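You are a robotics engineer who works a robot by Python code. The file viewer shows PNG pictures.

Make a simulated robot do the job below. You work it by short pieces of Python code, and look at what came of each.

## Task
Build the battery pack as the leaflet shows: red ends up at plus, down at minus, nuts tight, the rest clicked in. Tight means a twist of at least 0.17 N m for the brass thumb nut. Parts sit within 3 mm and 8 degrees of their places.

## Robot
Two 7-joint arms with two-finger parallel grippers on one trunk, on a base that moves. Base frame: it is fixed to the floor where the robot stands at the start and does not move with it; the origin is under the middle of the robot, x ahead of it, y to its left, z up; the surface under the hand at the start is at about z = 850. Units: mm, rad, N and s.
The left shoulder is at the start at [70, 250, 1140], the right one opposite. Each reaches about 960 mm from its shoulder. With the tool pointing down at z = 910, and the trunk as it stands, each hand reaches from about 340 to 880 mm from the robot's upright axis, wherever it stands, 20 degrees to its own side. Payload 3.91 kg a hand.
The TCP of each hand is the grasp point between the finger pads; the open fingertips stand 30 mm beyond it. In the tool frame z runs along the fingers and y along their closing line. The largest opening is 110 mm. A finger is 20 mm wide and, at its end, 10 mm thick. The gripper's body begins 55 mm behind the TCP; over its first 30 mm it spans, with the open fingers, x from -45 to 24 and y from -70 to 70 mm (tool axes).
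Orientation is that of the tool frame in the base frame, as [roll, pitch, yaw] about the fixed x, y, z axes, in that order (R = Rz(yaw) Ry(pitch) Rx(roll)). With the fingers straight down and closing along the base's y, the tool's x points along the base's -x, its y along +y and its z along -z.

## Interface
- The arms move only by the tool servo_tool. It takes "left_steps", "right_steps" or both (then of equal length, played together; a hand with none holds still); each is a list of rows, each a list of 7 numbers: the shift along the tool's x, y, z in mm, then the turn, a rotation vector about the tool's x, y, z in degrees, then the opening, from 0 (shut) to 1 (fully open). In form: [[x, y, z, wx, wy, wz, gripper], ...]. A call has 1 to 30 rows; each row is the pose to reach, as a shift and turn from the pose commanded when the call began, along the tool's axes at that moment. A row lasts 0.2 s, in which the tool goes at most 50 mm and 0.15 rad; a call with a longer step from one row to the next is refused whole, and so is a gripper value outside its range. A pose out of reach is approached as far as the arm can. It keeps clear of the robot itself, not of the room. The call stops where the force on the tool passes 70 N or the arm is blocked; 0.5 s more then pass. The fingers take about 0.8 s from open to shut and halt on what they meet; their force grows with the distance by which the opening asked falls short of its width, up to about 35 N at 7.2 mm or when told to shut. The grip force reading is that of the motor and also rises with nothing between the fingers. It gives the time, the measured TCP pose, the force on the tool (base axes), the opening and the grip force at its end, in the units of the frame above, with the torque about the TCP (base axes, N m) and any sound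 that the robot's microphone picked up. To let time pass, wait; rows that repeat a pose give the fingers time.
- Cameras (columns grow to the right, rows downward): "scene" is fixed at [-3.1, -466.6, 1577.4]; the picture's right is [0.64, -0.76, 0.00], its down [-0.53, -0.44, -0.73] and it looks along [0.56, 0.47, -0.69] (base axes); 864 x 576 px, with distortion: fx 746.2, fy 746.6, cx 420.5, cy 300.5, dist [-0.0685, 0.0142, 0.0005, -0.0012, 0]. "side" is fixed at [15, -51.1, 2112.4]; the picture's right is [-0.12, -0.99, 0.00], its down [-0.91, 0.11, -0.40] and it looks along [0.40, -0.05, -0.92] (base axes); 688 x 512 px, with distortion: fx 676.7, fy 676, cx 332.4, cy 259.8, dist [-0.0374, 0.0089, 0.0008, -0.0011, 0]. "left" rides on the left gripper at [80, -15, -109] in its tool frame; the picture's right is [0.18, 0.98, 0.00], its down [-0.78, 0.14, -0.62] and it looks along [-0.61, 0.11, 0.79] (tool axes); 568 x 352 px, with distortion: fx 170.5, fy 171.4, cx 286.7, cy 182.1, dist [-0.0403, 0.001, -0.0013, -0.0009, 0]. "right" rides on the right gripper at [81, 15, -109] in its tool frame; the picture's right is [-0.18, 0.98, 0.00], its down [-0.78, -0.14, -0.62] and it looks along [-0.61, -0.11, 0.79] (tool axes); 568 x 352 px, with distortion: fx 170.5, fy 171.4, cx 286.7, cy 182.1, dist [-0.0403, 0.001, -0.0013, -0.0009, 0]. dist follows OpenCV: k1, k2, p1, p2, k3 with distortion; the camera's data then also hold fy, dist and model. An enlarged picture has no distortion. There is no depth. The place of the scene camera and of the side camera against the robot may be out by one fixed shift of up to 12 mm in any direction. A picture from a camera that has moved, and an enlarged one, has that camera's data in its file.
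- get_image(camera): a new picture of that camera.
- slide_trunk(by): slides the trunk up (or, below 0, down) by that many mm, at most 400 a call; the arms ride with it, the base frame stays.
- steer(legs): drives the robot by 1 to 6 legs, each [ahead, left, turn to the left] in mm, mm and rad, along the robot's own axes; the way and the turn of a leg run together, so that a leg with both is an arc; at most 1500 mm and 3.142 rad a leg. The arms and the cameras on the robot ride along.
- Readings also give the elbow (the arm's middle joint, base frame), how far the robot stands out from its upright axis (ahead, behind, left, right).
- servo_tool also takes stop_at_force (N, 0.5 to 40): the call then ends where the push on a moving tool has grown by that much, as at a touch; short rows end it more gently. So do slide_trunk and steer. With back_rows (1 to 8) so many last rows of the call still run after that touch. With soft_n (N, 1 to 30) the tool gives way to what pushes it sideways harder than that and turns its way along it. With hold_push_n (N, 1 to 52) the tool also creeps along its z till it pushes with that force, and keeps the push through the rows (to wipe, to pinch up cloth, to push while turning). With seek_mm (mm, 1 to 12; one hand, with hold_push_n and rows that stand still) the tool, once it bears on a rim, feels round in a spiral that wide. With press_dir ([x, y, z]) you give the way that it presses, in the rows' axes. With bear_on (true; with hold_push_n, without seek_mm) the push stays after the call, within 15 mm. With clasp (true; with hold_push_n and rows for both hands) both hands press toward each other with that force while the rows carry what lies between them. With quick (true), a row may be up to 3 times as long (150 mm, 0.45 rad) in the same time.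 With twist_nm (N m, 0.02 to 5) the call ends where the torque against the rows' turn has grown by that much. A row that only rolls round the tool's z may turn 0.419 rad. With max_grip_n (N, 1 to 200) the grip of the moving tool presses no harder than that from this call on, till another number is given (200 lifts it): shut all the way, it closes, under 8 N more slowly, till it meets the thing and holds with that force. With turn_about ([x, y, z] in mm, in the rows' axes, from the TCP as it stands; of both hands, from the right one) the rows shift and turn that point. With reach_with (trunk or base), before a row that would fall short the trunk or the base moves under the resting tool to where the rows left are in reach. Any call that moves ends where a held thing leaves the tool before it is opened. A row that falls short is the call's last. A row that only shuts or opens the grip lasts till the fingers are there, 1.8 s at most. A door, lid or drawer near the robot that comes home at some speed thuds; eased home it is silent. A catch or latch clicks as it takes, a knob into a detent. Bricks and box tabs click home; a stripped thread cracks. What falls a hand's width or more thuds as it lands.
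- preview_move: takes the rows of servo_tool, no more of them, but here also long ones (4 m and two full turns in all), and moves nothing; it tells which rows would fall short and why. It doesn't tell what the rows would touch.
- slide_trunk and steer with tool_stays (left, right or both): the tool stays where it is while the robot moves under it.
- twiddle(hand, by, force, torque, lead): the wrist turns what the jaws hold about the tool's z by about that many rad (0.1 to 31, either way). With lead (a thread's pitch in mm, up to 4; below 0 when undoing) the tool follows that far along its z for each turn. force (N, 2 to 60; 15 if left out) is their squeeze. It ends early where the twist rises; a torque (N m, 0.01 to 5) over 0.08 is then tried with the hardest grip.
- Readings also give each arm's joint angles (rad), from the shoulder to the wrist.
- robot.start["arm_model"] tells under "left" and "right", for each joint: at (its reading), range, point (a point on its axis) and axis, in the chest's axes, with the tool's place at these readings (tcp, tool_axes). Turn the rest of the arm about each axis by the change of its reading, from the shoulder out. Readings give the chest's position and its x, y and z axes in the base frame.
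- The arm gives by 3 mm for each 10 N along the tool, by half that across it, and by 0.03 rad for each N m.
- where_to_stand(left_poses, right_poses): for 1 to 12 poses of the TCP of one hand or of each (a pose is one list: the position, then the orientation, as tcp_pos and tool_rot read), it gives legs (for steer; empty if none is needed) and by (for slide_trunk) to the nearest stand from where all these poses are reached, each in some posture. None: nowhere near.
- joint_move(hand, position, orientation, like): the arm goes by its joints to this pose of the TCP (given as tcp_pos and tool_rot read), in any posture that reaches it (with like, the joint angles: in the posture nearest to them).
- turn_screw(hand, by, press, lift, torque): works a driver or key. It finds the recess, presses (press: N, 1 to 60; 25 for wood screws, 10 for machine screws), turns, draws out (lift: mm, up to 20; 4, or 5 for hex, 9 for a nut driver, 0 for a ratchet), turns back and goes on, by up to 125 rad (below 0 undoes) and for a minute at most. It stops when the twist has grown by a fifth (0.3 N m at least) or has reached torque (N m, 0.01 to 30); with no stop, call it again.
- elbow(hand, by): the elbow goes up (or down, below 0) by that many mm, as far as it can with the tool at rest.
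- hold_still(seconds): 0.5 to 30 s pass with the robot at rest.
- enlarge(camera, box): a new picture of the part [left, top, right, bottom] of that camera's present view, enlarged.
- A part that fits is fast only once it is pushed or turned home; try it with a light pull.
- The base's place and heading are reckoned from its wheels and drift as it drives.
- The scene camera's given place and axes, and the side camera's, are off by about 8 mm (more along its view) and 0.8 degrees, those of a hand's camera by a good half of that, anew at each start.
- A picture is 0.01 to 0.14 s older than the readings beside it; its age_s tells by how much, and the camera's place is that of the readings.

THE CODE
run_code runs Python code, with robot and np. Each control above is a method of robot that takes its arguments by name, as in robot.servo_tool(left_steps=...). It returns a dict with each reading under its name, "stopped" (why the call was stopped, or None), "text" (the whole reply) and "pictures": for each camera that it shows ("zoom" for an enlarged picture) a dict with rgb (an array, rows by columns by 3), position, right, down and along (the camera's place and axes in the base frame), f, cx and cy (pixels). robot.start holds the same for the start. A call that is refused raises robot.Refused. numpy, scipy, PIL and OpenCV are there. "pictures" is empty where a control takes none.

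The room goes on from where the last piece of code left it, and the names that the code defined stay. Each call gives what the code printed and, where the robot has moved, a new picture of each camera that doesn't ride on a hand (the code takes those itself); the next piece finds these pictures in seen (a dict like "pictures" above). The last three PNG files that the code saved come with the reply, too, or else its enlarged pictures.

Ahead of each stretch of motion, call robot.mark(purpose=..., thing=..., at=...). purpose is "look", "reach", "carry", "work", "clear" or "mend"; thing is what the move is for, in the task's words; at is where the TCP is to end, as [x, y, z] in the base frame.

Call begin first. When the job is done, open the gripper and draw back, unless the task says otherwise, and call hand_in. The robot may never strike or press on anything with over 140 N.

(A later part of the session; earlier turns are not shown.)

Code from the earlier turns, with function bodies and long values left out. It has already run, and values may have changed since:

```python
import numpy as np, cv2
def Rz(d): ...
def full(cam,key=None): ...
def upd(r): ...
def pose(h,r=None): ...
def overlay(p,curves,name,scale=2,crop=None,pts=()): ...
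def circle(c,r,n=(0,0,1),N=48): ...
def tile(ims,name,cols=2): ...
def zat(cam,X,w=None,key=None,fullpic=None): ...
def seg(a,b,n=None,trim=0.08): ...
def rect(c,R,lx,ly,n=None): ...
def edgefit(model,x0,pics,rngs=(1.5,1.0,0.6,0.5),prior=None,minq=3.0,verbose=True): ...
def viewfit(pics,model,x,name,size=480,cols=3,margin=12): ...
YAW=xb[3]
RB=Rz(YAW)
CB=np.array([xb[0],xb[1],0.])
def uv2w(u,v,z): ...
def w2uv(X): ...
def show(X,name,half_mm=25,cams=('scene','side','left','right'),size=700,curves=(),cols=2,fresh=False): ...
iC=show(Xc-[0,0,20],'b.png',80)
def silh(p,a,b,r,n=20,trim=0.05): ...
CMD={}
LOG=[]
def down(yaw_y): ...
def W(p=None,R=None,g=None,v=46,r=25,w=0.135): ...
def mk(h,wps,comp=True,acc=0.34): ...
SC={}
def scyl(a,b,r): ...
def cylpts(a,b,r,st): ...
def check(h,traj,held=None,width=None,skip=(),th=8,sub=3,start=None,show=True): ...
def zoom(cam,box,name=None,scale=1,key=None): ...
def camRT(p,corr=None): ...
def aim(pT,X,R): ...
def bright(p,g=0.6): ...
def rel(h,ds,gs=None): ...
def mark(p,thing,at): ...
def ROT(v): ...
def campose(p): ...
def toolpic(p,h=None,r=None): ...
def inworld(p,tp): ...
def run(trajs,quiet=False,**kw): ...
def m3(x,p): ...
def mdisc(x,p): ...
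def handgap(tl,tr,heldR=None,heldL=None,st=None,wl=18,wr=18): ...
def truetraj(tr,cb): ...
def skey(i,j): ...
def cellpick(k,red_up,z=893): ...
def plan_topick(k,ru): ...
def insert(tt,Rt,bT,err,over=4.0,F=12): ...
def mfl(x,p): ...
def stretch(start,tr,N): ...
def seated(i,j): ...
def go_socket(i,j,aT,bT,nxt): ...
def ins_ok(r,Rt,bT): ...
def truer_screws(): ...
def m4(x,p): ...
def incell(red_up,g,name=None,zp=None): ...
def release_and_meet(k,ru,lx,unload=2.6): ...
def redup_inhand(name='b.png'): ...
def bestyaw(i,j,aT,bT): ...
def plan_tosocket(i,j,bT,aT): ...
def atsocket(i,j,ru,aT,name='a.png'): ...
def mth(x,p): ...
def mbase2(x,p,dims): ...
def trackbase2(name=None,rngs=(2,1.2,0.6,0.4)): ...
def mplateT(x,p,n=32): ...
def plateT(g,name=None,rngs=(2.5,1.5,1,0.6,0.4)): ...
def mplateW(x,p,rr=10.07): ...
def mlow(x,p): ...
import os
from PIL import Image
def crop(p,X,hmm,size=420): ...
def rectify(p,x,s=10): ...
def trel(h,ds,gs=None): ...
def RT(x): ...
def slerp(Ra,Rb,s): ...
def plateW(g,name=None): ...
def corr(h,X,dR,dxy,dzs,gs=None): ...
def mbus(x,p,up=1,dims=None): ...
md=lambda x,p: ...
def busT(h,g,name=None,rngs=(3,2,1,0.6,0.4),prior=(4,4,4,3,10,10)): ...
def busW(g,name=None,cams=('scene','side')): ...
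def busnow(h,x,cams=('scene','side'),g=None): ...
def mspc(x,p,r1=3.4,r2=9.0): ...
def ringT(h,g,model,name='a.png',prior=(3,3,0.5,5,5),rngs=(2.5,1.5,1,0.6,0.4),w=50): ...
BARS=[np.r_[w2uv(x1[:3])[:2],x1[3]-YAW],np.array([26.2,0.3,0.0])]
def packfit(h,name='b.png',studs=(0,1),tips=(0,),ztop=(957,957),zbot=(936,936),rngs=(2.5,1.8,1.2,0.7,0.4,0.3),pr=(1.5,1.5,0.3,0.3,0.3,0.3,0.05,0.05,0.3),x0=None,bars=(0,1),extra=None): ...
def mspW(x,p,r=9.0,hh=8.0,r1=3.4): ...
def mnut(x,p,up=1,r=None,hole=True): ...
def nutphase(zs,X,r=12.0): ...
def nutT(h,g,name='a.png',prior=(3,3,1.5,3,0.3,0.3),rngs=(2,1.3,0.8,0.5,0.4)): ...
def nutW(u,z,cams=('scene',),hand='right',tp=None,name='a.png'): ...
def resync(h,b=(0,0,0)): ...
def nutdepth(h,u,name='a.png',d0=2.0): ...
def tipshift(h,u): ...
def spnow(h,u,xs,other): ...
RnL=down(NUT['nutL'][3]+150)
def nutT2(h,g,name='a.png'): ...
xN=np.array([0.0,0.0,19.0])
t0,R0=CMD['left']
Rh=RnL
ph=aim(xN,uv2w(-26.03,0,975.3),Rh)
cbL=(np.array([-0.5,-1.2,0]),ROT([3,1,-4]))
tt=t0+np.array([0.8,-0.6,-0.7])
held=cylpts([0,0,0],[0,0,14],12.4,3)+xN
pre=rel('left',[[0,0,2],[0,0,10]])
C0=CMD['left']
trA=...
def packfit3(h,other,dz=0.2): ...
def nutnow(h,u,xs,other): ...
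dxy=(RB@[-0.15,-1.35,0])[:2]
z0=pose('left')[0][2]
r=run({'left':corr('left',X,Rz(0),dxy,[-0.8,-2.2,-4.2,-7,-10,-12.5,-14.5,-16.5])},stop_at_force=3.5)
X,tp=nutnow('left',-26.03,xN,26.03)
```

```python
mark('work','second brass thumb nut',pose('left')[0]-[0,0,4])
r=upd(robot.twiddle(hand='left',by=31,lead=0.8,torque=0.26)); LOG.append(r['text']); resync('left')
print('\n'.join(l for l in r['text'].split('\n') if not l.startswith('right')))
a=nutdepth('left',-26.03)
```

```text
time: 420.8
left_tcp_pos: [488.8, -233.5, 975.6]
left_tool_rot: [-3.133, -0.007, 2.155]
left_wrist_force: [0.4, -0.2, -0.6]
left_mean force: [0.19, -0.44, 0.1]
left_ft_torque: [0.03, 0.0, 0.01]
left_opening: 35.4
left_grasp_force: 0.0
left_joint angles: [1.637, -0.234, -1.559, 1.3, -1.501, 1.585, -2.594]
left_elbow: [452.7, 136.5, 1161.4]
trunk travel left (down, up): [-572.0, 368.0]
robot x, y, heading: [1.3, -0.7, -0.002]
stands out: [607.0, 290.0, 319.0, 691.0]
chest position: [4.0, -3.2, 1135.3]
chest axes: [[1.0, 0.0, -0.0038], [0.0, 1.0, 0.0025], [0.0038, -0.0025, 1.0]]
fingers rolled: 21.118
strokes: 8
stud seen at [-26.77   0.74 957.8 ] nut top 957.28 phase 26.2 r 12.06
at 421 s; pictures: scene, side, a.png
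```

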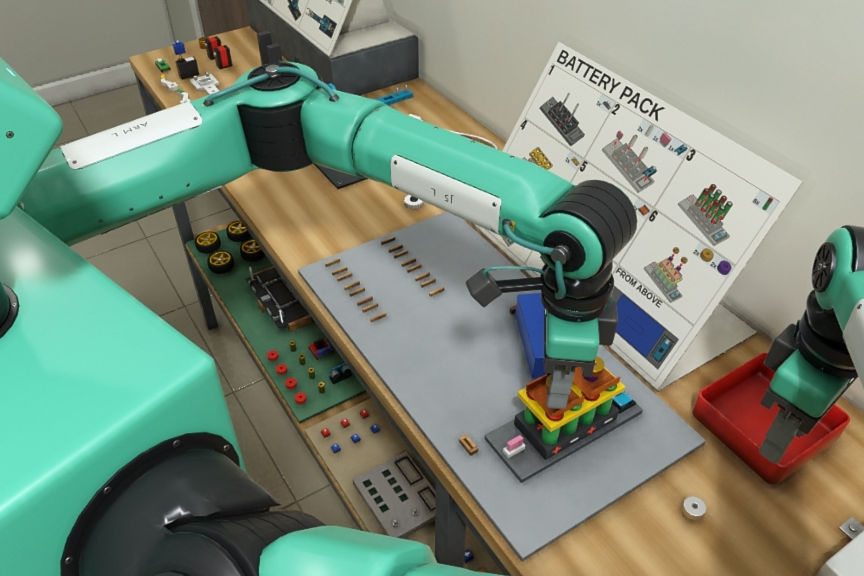

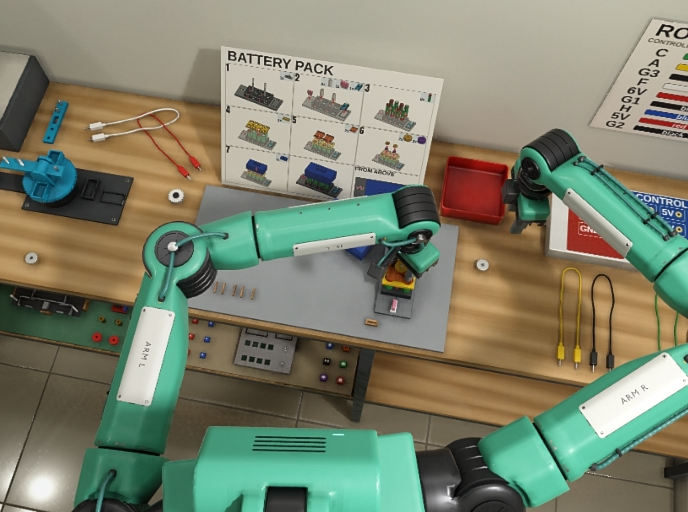

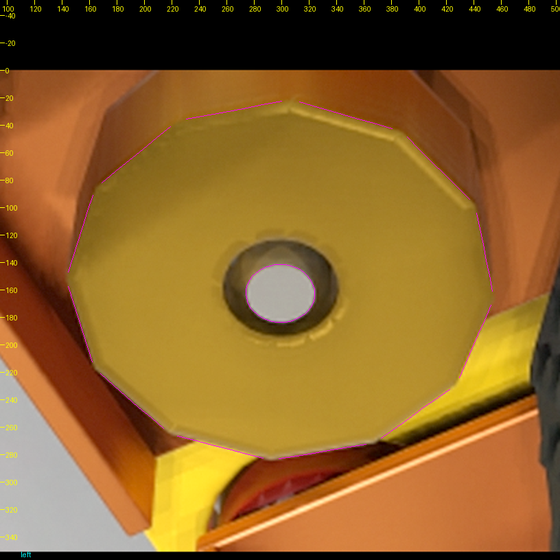

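```python
r=upd(robot.twiddle(hand='left',by=10,lead=0.3,torque=0.26)); LOG.append(r['text']); resync('left')
print('\n'.join(l for l in r['text'].split('\n') if not l.startswith('right')))
a=nutdepth('left',-26.03); trackbase2()
x1=busW(np.r_[uv2w(-26.1,0.5,934.5),YAW,0,0],'b.png')
```

```text
time: 457.5
left_tcp_pos: [490.5, -232.6, 976.6]
left_tool_rot: [3.127, 0.0, -1.614]
left_wrist_force: [0.8, -0.5, 0.5]
left_mean force: [-0.11, -0.09, -0.18]
left_ft_torque: [0.02, 0.01, 0.01]
left_opening: 36.1
left_grasp_force: 0.1
left_joint angles: [1.688, -0.23, -1.616, 1.3, -1.431, 1.531, -0.087]
left_elbow: [451.5, 138.8, 1183.4]
trunk travel left (down, up): [-572.0, 368.0]
robot x, y, heading: [1.3, -0.7, -0.002]
stands out: [607.0, 290.0, 319.0, 691.0]
chest position: [4.0, -3.2, 1135.3]
chest axes: [[1.0, 0.0, -0.0037], [0.0, 1.0, 0.0025], [0.0037, -0.0025, 1.0]]
fingers rolled: 4.643
strokes: 5
stopped: the twist at the wrist rose to the torque asked for
stud seen at [-25.88   0.12 957.8 ] nut top 956.54 phase 4.6 r 12.16
fit [ 514.59 -241.43  -17.98] n 245 med px 0.36 inl 0.98
base moved [-0.16  0.25 -0.06]
fit [ 489.73 -232.68  934.28  -17.77    2.7     8.79] n 147 med px 0.39 inl 0.98
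uv [-26.35   0.64 934.28] dyaw 0.21
at 458 s; pictures: scene, side, a.png, b.png
```

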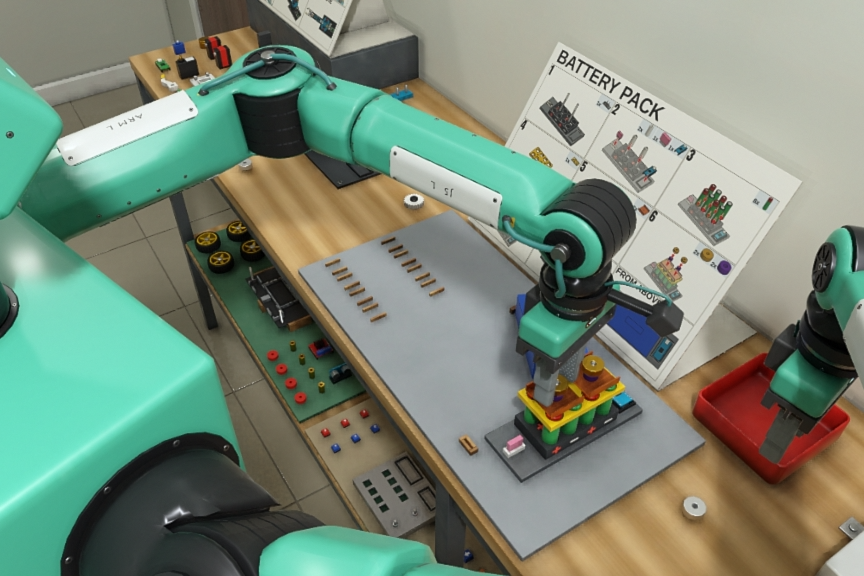

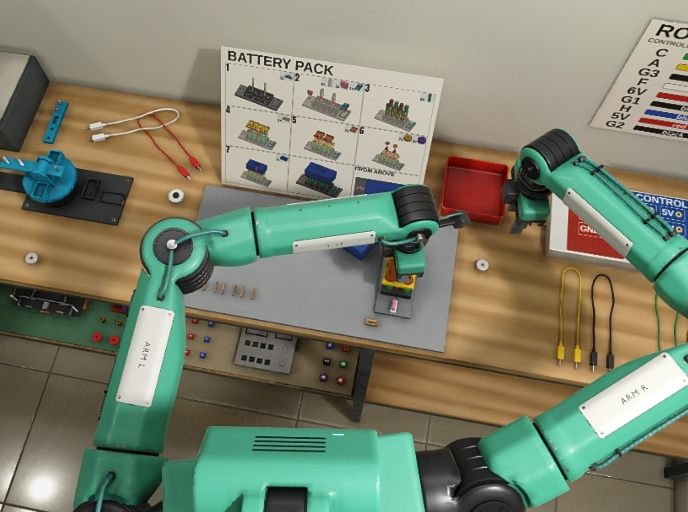

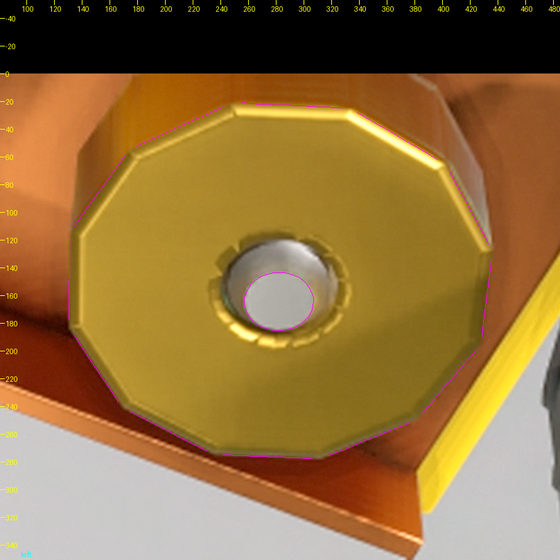

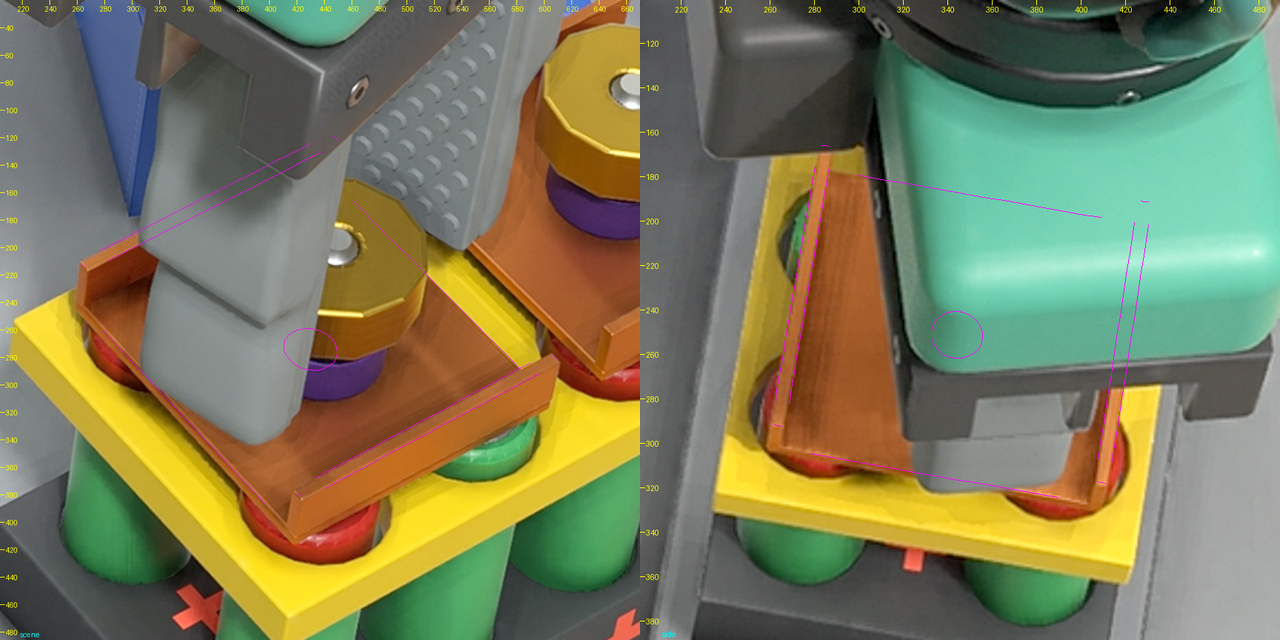

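```python
SC['nutL']=scyl(uv2w(-26.03,0,942.4),uv2w(-26.03,0,956.6),12.4)
Xc=np.array([615.65,-152.3,898.]); 
fs=sorted([f for f in os.listdir('pics') if f.endswith('.png')],key=lambda s:int(s.split('_')[0]))
i=show(Xc,'a.png',half_mm=85,cams=('scene','side','left'),fresh=True,size=700)
import json
print([f for f in fs[:60] if 'zoom' in f][:40])
a=zoom('scene',[535,228,600,305]); b=zoom('scene',[590,280,690,375])
tile([Image.fromarray(bright(q,0.7)['rgb']) for q in(a,b)],'b.png',2)
```

```text
['002_zoom.png', '003_zoom.png', '004_zoom.png', '005_zoom.png', '006_zoom.png', '007_zoom.png', '008_zoom.png', '009_zoom.png', '010_zoom.png', '011_zoom.png', '012_zoom.png', '013_zoom.png', '014_zoom.png', '015_zoom.png', '018_zoom.png', '019_zoom.png', '020_zoom.png', '021_zoom.png', '022_zoom.png', '023_zoom.png', '024_zoom.png', '025_zoom.png', '026_zoom.png', '027_zoom.png', '029_zoom.png', '030_zoom.png', '032_zoom.png', '033_zoom.png', '035_zoom.png', '036_zoom.png', '037_zoom.png', '038_zoom.png', '040_zoom.png', '041_zoom.png', '042_zoom.png', '043_zoom.png', '045_zoom.png', '046_zoom.png', '047_zoom.png', '048_zoom.png']
at 458 s; pictures: a.png, b.png
```

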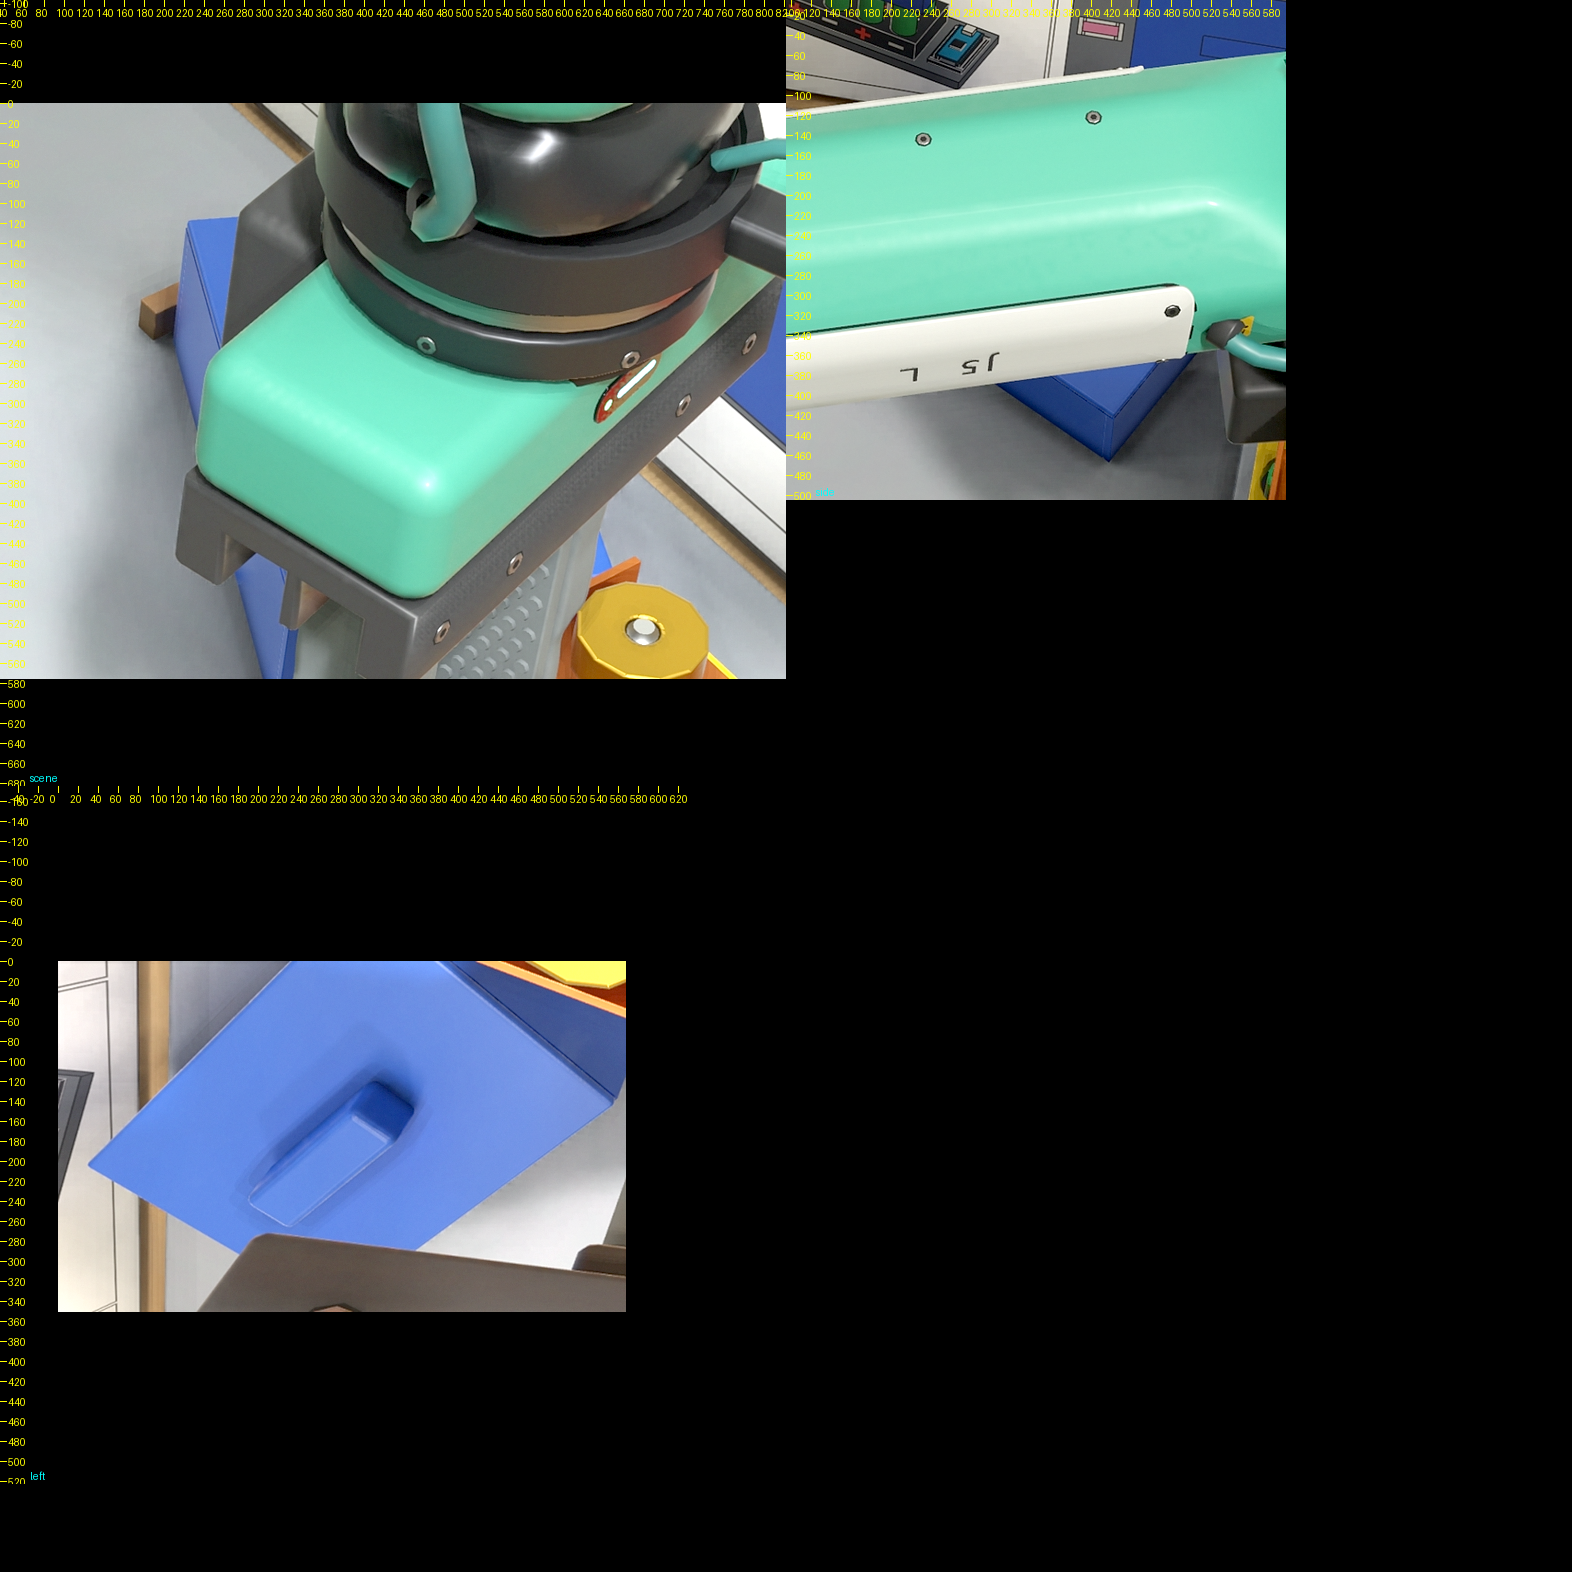

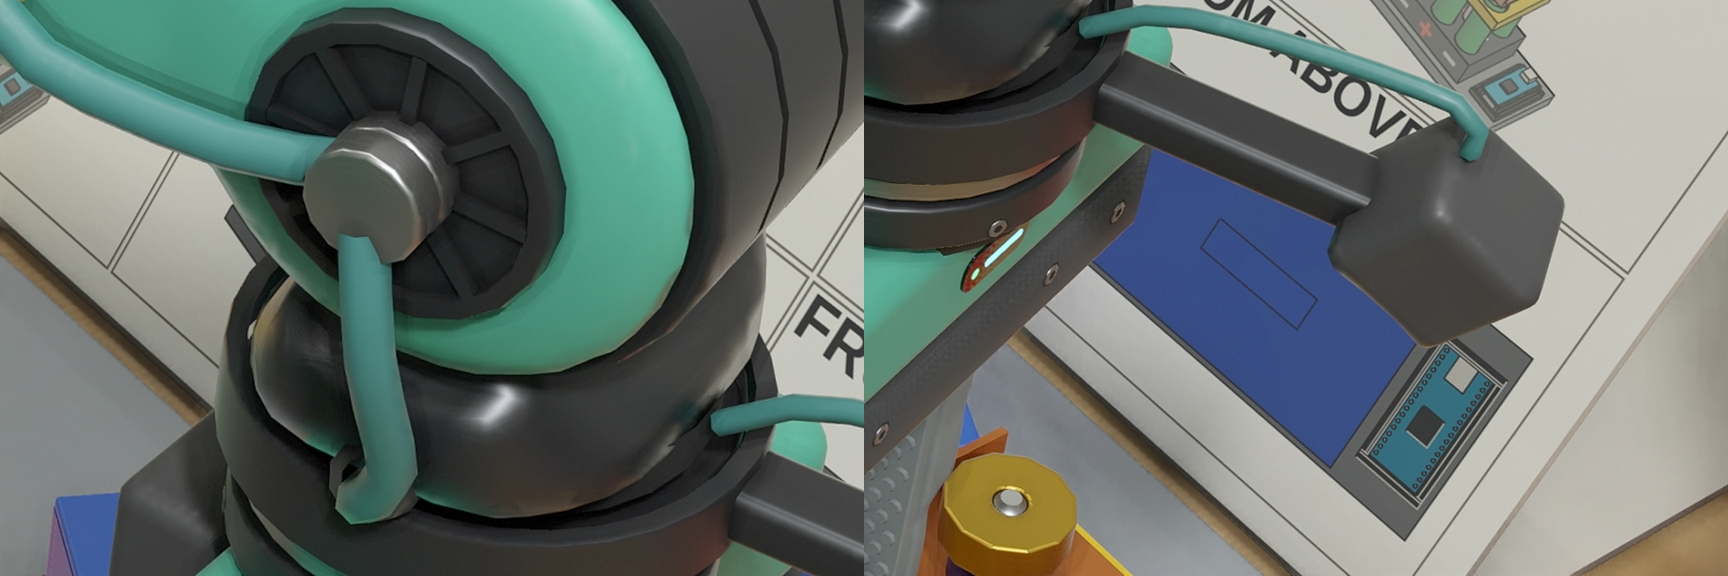

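```python
names=[f for f in fs[:30] if 'zoom' in f][:24]
from PIL import ImageDraw
ims=[]
for f in names:
    im=Image.open('pics/'+f).convert('RGB'); im.thumbnail((300,220)); ImageDraw.Draw(im).text((4,4),f,fill=(255,0,0)); ims.append(im)
tile(ims,'a.png',6)
print(len(iC),[ (q[0]['cam'],q[0]['rgb'].shape) for q in iC])
```

```text
4 [('scene', (576, 864, 3)), ('side', (510, 688, 3)), ('left', (351, 568, 3)), ('right', (351, 568, 3))]
at 458 s; pictures: a.png
```

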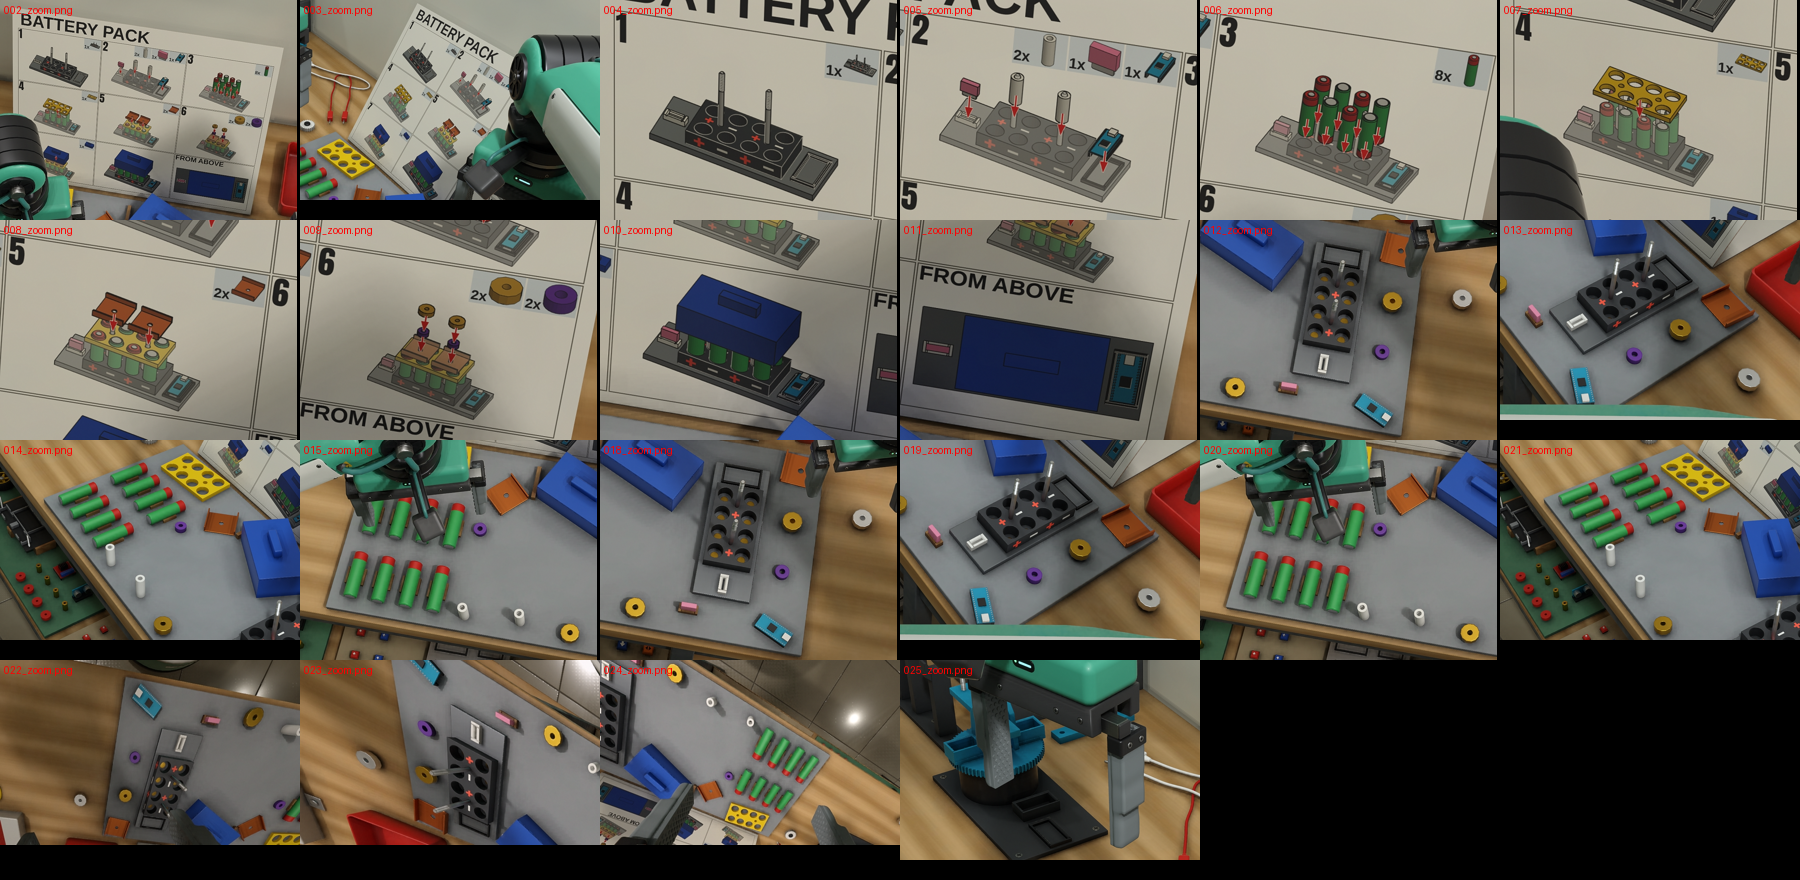

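```python
CD=[57.5,34.0,38.5,22,6,14]
def mcov(x,p,up=1,d=None,handle=True):
    """x: centre of the top face, heading of the long axis, tilts"""
    a,b,h,ha,hb,hh=d if d is not None else CD; c=np.array(x[:3]); R=RT(x); P=lambda i,j,k: c+R@[i,j,k*up]
    cam=(camRT(p)[1]-c)@R; cv=[]
    for s in(-1,1):
        cv+=[seg(P(-a,s*b,0),P(a,s*b,0),24),seg(P(s*a,-b,0),P(s*a,b,0),16)]
        if s*cam[1]>b: cv.append(seg(P(-a,s*b,-h),P(a,s*b,-h),24))
        if s*cam[0]>a: cv.append(seg(P(s*a,-b,-h),P(s*a,b,-h),16))
        for e in(-1,1):
            if (s*cam[0]>a)!=(e*cam[1]>b): cv.append(seg(P(s*a,e*b,0),P(s*a,e*b,-h),10))
        if handle: cv+=[seg(P(-ha,s*hb,hh),P(ha,s*hb,hh),12,0.15),seg(P(s*ha,-hb,hh),P(s*ha,hb,hh),4,0.25)]
    return cv
tpL=packfit3('left',26.03)
zC=[iC[0][0],iC[1][0],inworld(zat('left',Xc,170),tpL)]
m_=lambda x,p: mcov(x[:6],p,1,list(x[6:9])+CD[3:],handle=False)
xC=edgefit(m_,[615.65,-152.3,898.5,46,0,0,57.5,34,38.5],zC,rngs=(1.5,1,0.6,0.4),prior=[2,2,1,2,0.05,0.05,1,1,1])
CD[:3]=list(xC[6:9]); viewfit(zC,mcov,xC[:6],'a.png',640,3,margin=20)
```

```text
fit [-0.35  0.51 -0.4 ] n 254 med px 0.39 inl 0.98
true [ 490.08 -232.66  976.31] -read [-0.42 -0.06 -0.29] -cmd [-0.42 -0.06 -0.29]
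Traceback (most recent call last):
  File "code166", line 17, in <module>
    xC=edgefit(m_,[615.65,-152.3,898.5,46,0,0,57.5,34,38.5],zC,rngs=(1.5,1,0.6,0.4),prior=[2,2,1,2,0.05,0.05,1,1,1])
ValueError: operands could not be broadcast together with shapes (24,2) (16,2)
at 458 s; pictures: 1174_zoom.png, 1175_zoom.png, 1177_zoom.png
```

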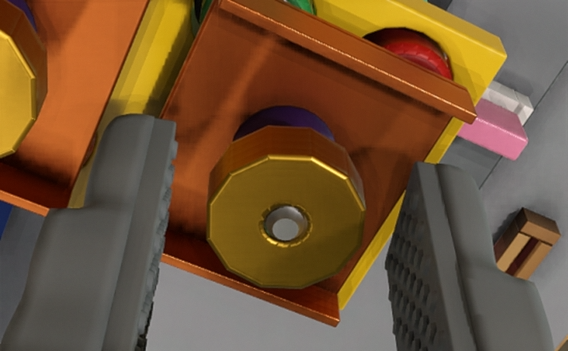

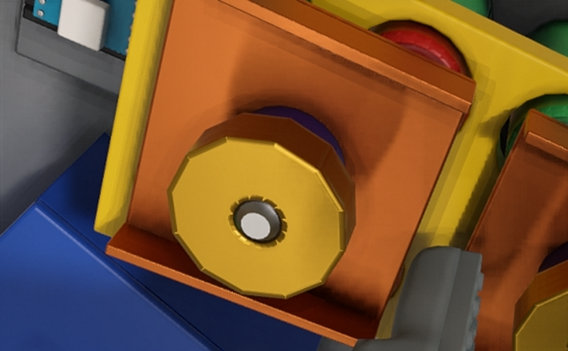

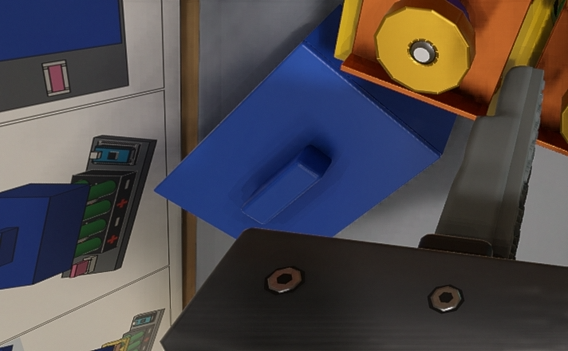

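```python
def mkcov(x0,up=1,handle=False,dims=False):
    def m(x,p):
        a,b,h,ha,hb,hh=(list(x[6:9])+CD[3:]) if dims else CD; c=np.array(x[:3]); R=RT(x); P=lambda i,j,k: c+R@[i,j,k*up]
        cam=(camRT(p)[1]-np.array(x0[:3]))@RT(x0); A,B=CD[0]+6,CD[1]+6; cv=[]
        for s in(-1,1):
            cv+=[seg(P(-a,s*b,0),P(a,s*b,0),24),seg(P(s*a,-b,0),P(s*a,b,0),16)]
            if s*cam[1]>B: cv.append(seg(P(-a,s*b,-h),P(a,s*b,-h),24))
            if s*cam[0]>A: cv.append(seg(P(s*a,-b,-h),P(s*a,b,-h),16))
            for e in(-1,1):
                if (s*cam[0]>A)!=(e*cam[1]>B): cv.append(seg(P(s*a,e*b,0),P(s*a,e*b,-h),10))
            if handle: cv+=[seg(P(-ha,s*hb,hh),P(ha,s*hb,hh),12,0.15),seg(P(s*ha,-hb,hh),P(s*ha,hb,hh),4,0.25)]
        return cv
    return m
g=[615.65,-152.3,898.5,46,0,0,57.5,34,38.5]
xC=edgefit(mkcov(g,dims=True),g,zC,rngs=(1.5,1,0.6,0.4),prior=[2,2,1,2,0.05,0.05,1,1,1])
CD[:3]=list(xC[6:9]); viewfit(zC,mkcov(xC,handle=True),xC[:6],'a.png',640,3,margin=20)
```

```text
fit [ 616.14 -151.81  898.12   45.89    0.      0.01   57.94   33.86   39.93] n 350 med px 0.27 inl 0.96
at 458 s; pictures: a.png
```

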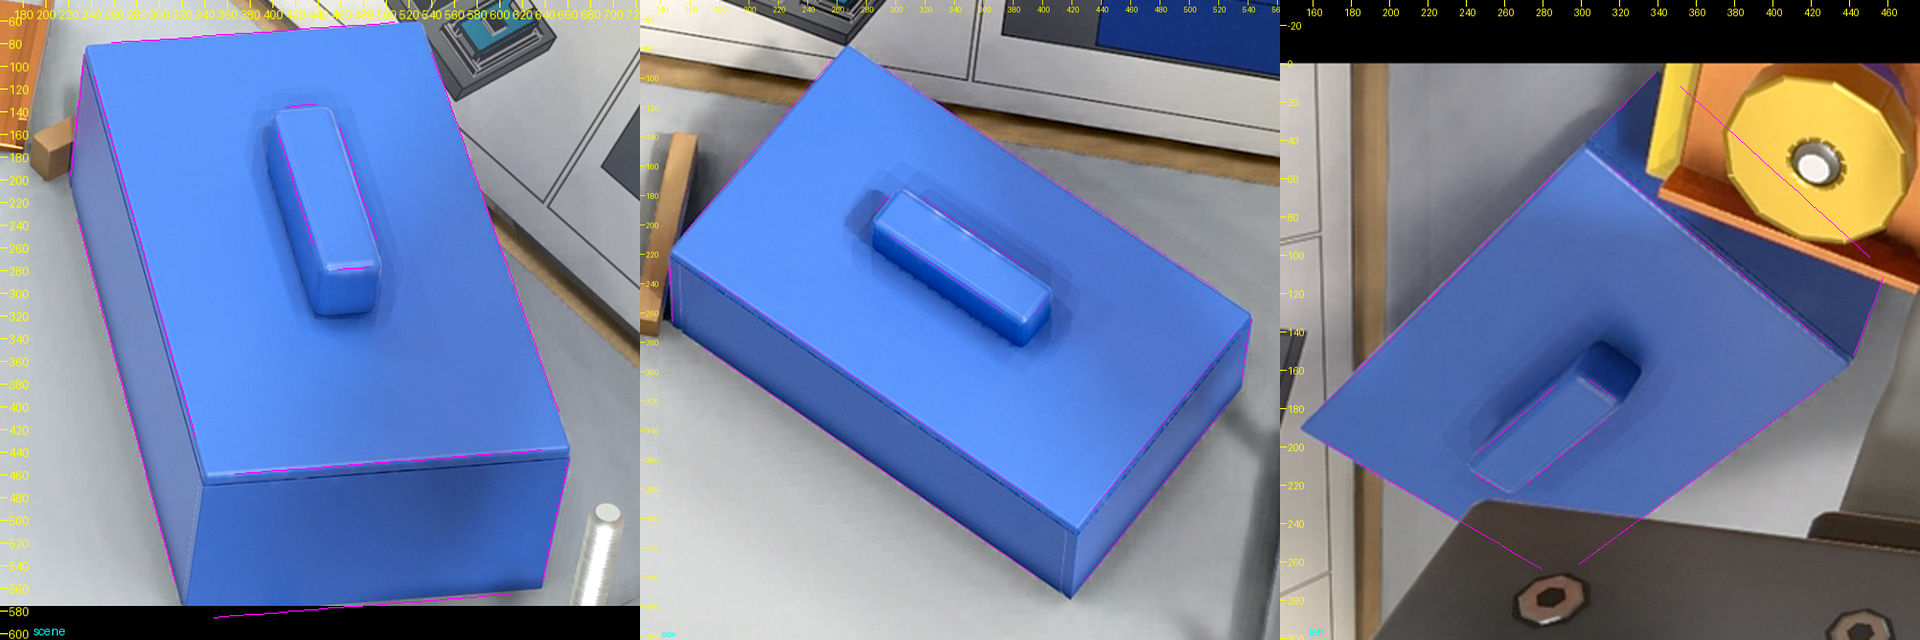

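```python
CD[2]=39.3
t0,R0=CMD['left']; pc=np.r_[xC[:2],930.0]; Rc=down(xC[3]+90)
cbL=(np.array([0,0.5,-0.3]),np.eye(3))
trA=mk('left',[W(t0+[0,0,26],R0,36,v=20,r=10),W(pc+[-12,-8,68],slerp(R0,Rc,0.9),28,v=40,r=28),W(pc+[0,0,30],Rc,26,v=30,r=10),W(pc+[0,0,17],Rc,26,v=16)],comp=cbL)
print(len(trA)); check('left',trA,start=(t0,R0,36)); check('left',[(pc,Rc,26)],start=(pc+[0,0,17],Rc,26))
```

```text
10
clear left 10 rows: [((5.3, 0), ('fing', 'nutL')), ((6.3, 0), ('fing', 'busR')), ((6.4, 0), ('fing', 'busL'))]
clear left 1 rows: [((1.1, 0), ('fing', 'cover')), ((6.9, 0), ('fing', 'handle'))]
at 458 s; pictures: none, as the robot has not moved
```

```python
mark('reach','cover',pc)
r=run({'left':trA})
def covT(g,name='a.png',rngs=(2.5,1.5,1,0.6,0.4),prior=(3,3,1,2,3,3)):
    fp=full('left'); t,R=campose(fp); z=[toolpic(zat('left',t+R@(np.array(g[:3])+[dx,0,0]),140,fullpic=fp)) for dx in(30,-25)]
    m=mkcov(g,up=-1); x=edgefit(m,list(g),z,rngs=rngs,prior=list(prior))
    if name: viewfit(z,mkcov(g,up=-1,handle=True),x,name,600,2,margin=0)
    return x
if not r['stopped']:
    t,R=pose('left'); g=np.r_[(np.r_[xC[:2],898.5]-t)@R,0,0,0]; print(g); xT=covT(g)
    trackbase2()
    i=show(uv2w(0,0,945),'b.png',half_mm=62,cams=('scene','side'),fresh=True,size=800,curves=[circle(uv2w(u,0,957.8),2) for u in(-26.03,26.03)])
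```

```text
left t [ 616.2 -155.3  948.1] bias [ 0.06 -2.99  0.8 ] [-4.   3.1 -0.4] F [-0.5, -0.8, 0.7] T [-0.01, -0.01, 0.01] op 25.9 gf 0.0 q [ 1.6 -0.1 -1.6  1.1 -1.5  1.5 -1.1]
t=460.0 []
[-2.71  2.5  49.59  0.    0.    0.  ]
fit [-1.47  1.53 48.44  0.1  -1.2   1.32] n 105 med px 0.12 inl 0.99
fit [ 514.57 -241.45  -17.93] n 242 med px 0.32 inl 0.99
base moved [-0.02 -0.02  0.04]
at 460 s; pictures: scene, side, a.png, b.png
```

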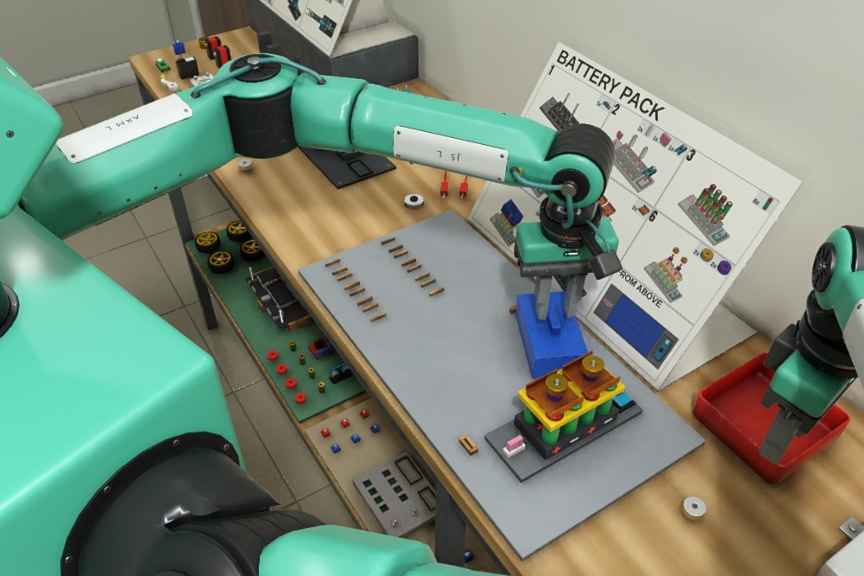

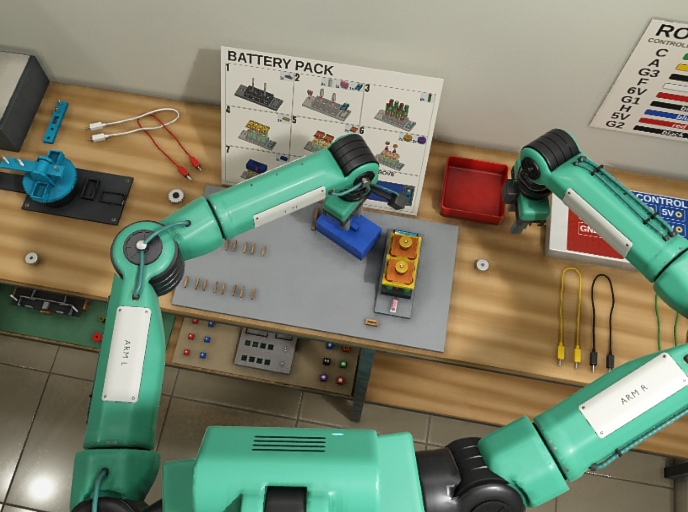

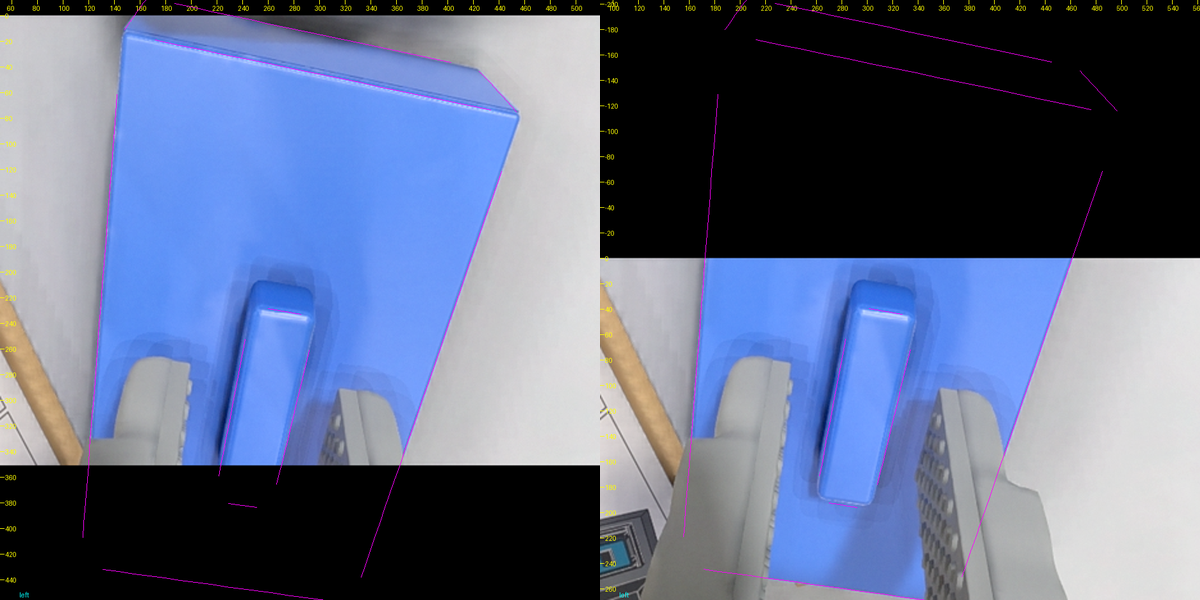

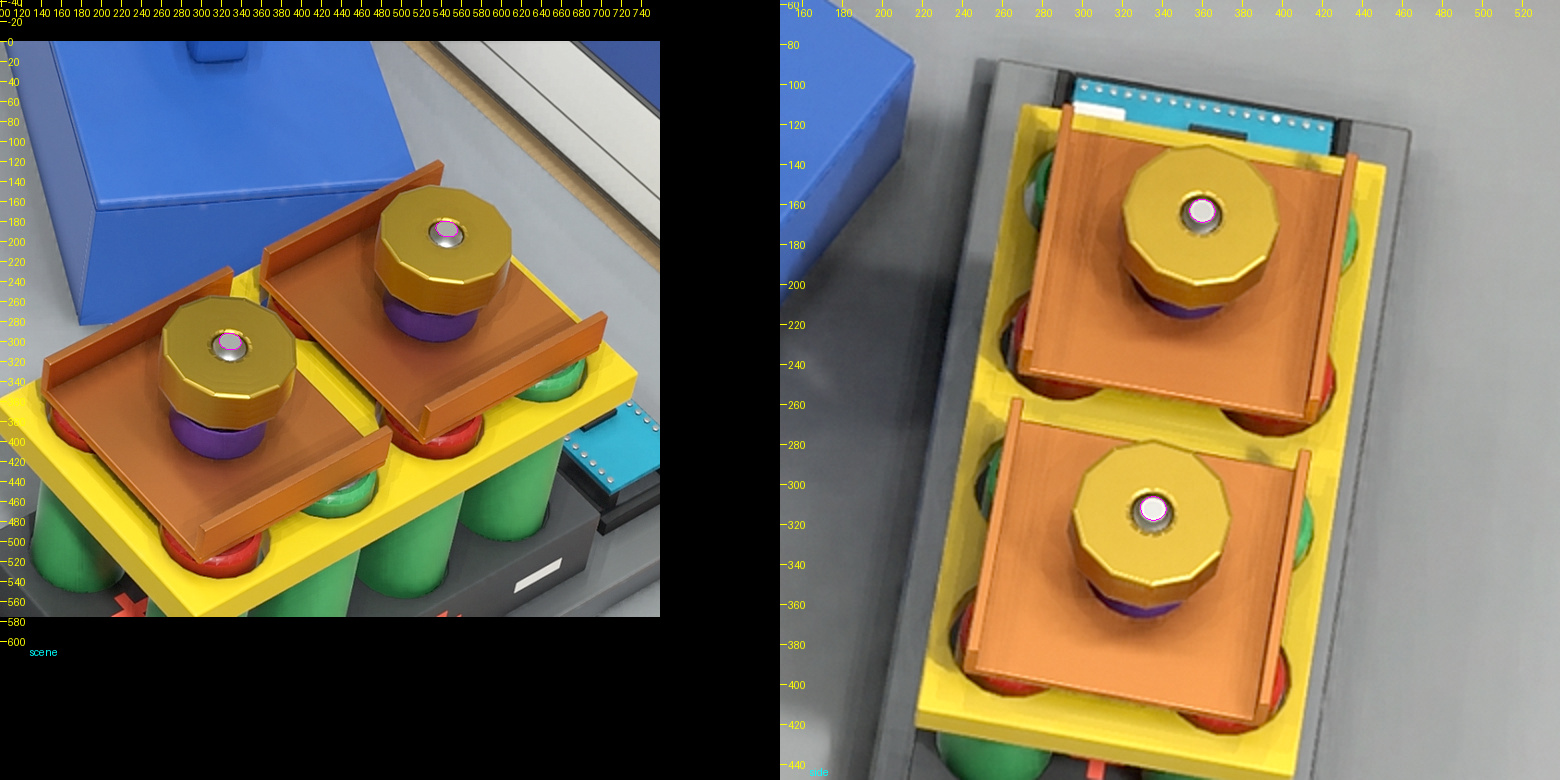

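```python
for u in(-26.03,26.03):
    X=uv2w(u,0,956.2); zs=[zat(c,X) for c in('scene','side')]; p0,b=nutphase(zs,X)
    x=edgefit(lambda x,p: mnut(x[:6],p,r=12.0),list(X)+[p0,0,0],zs,rngs=(0.8,0.5,0.4),prior=[1,1,1,5,0.02,0.02],verbose=False); print('nut',w2uv(x[:3]))
xY=edgefit(lambda x,p: rect(np.r_[x[0],x[1],927.1],Rz(x[2]),108.3,60.1,24),[CB[0],CB[1],YAW],[zat(c,uv2w(0,0,927),150) for c in('scene','side')],rngs=(1.2,0.8,0.5,0.4),prior=[1,1,1]); print('plate',w2uv(np.r_[xY[:2],927]),xY[2]-YAW)
r=run({'left':trel('left',[[-0.8,1.0,5],[-1.0,1.3,13],[-1.0,1.3,17.2],[-1.0,1.3,17.2],[-1.0,1.3,17.2]],[26,26,26,0,0])},max_grip_n=28)
if not r['stopped']: xT=covT([0,0,31.3,0,0,0])
```

```text
nut [-26.08  -0.05 956.81]
nut [ 26.28   0.18 956.04]
fit [ 515.39 -240.77  -17.79] n 168 med px 0.23 inl 0.98
plate [  0.57   0.9  927.  ] 0.14155072647264433
left t [ 617.1 -151.9  929.1] bias [ 1.2  -1.21 -1.  ] [-1.1  6.1  2.6] F [0.4, -0.4, 1.4] T [0.02, 0.01, -0.01] op 11.3 gf 25.3 q [ 1.6 -0.1 -1.6  1.1 -1.5  1.5 -1.1]
t=462.1 []
fit [ 0.42 -0.06 30.95 -0.05 -1.02 -0.19] n 97 med px 0.16 inl 0.98
at 462 s; pictures: scene, side, a.png
```

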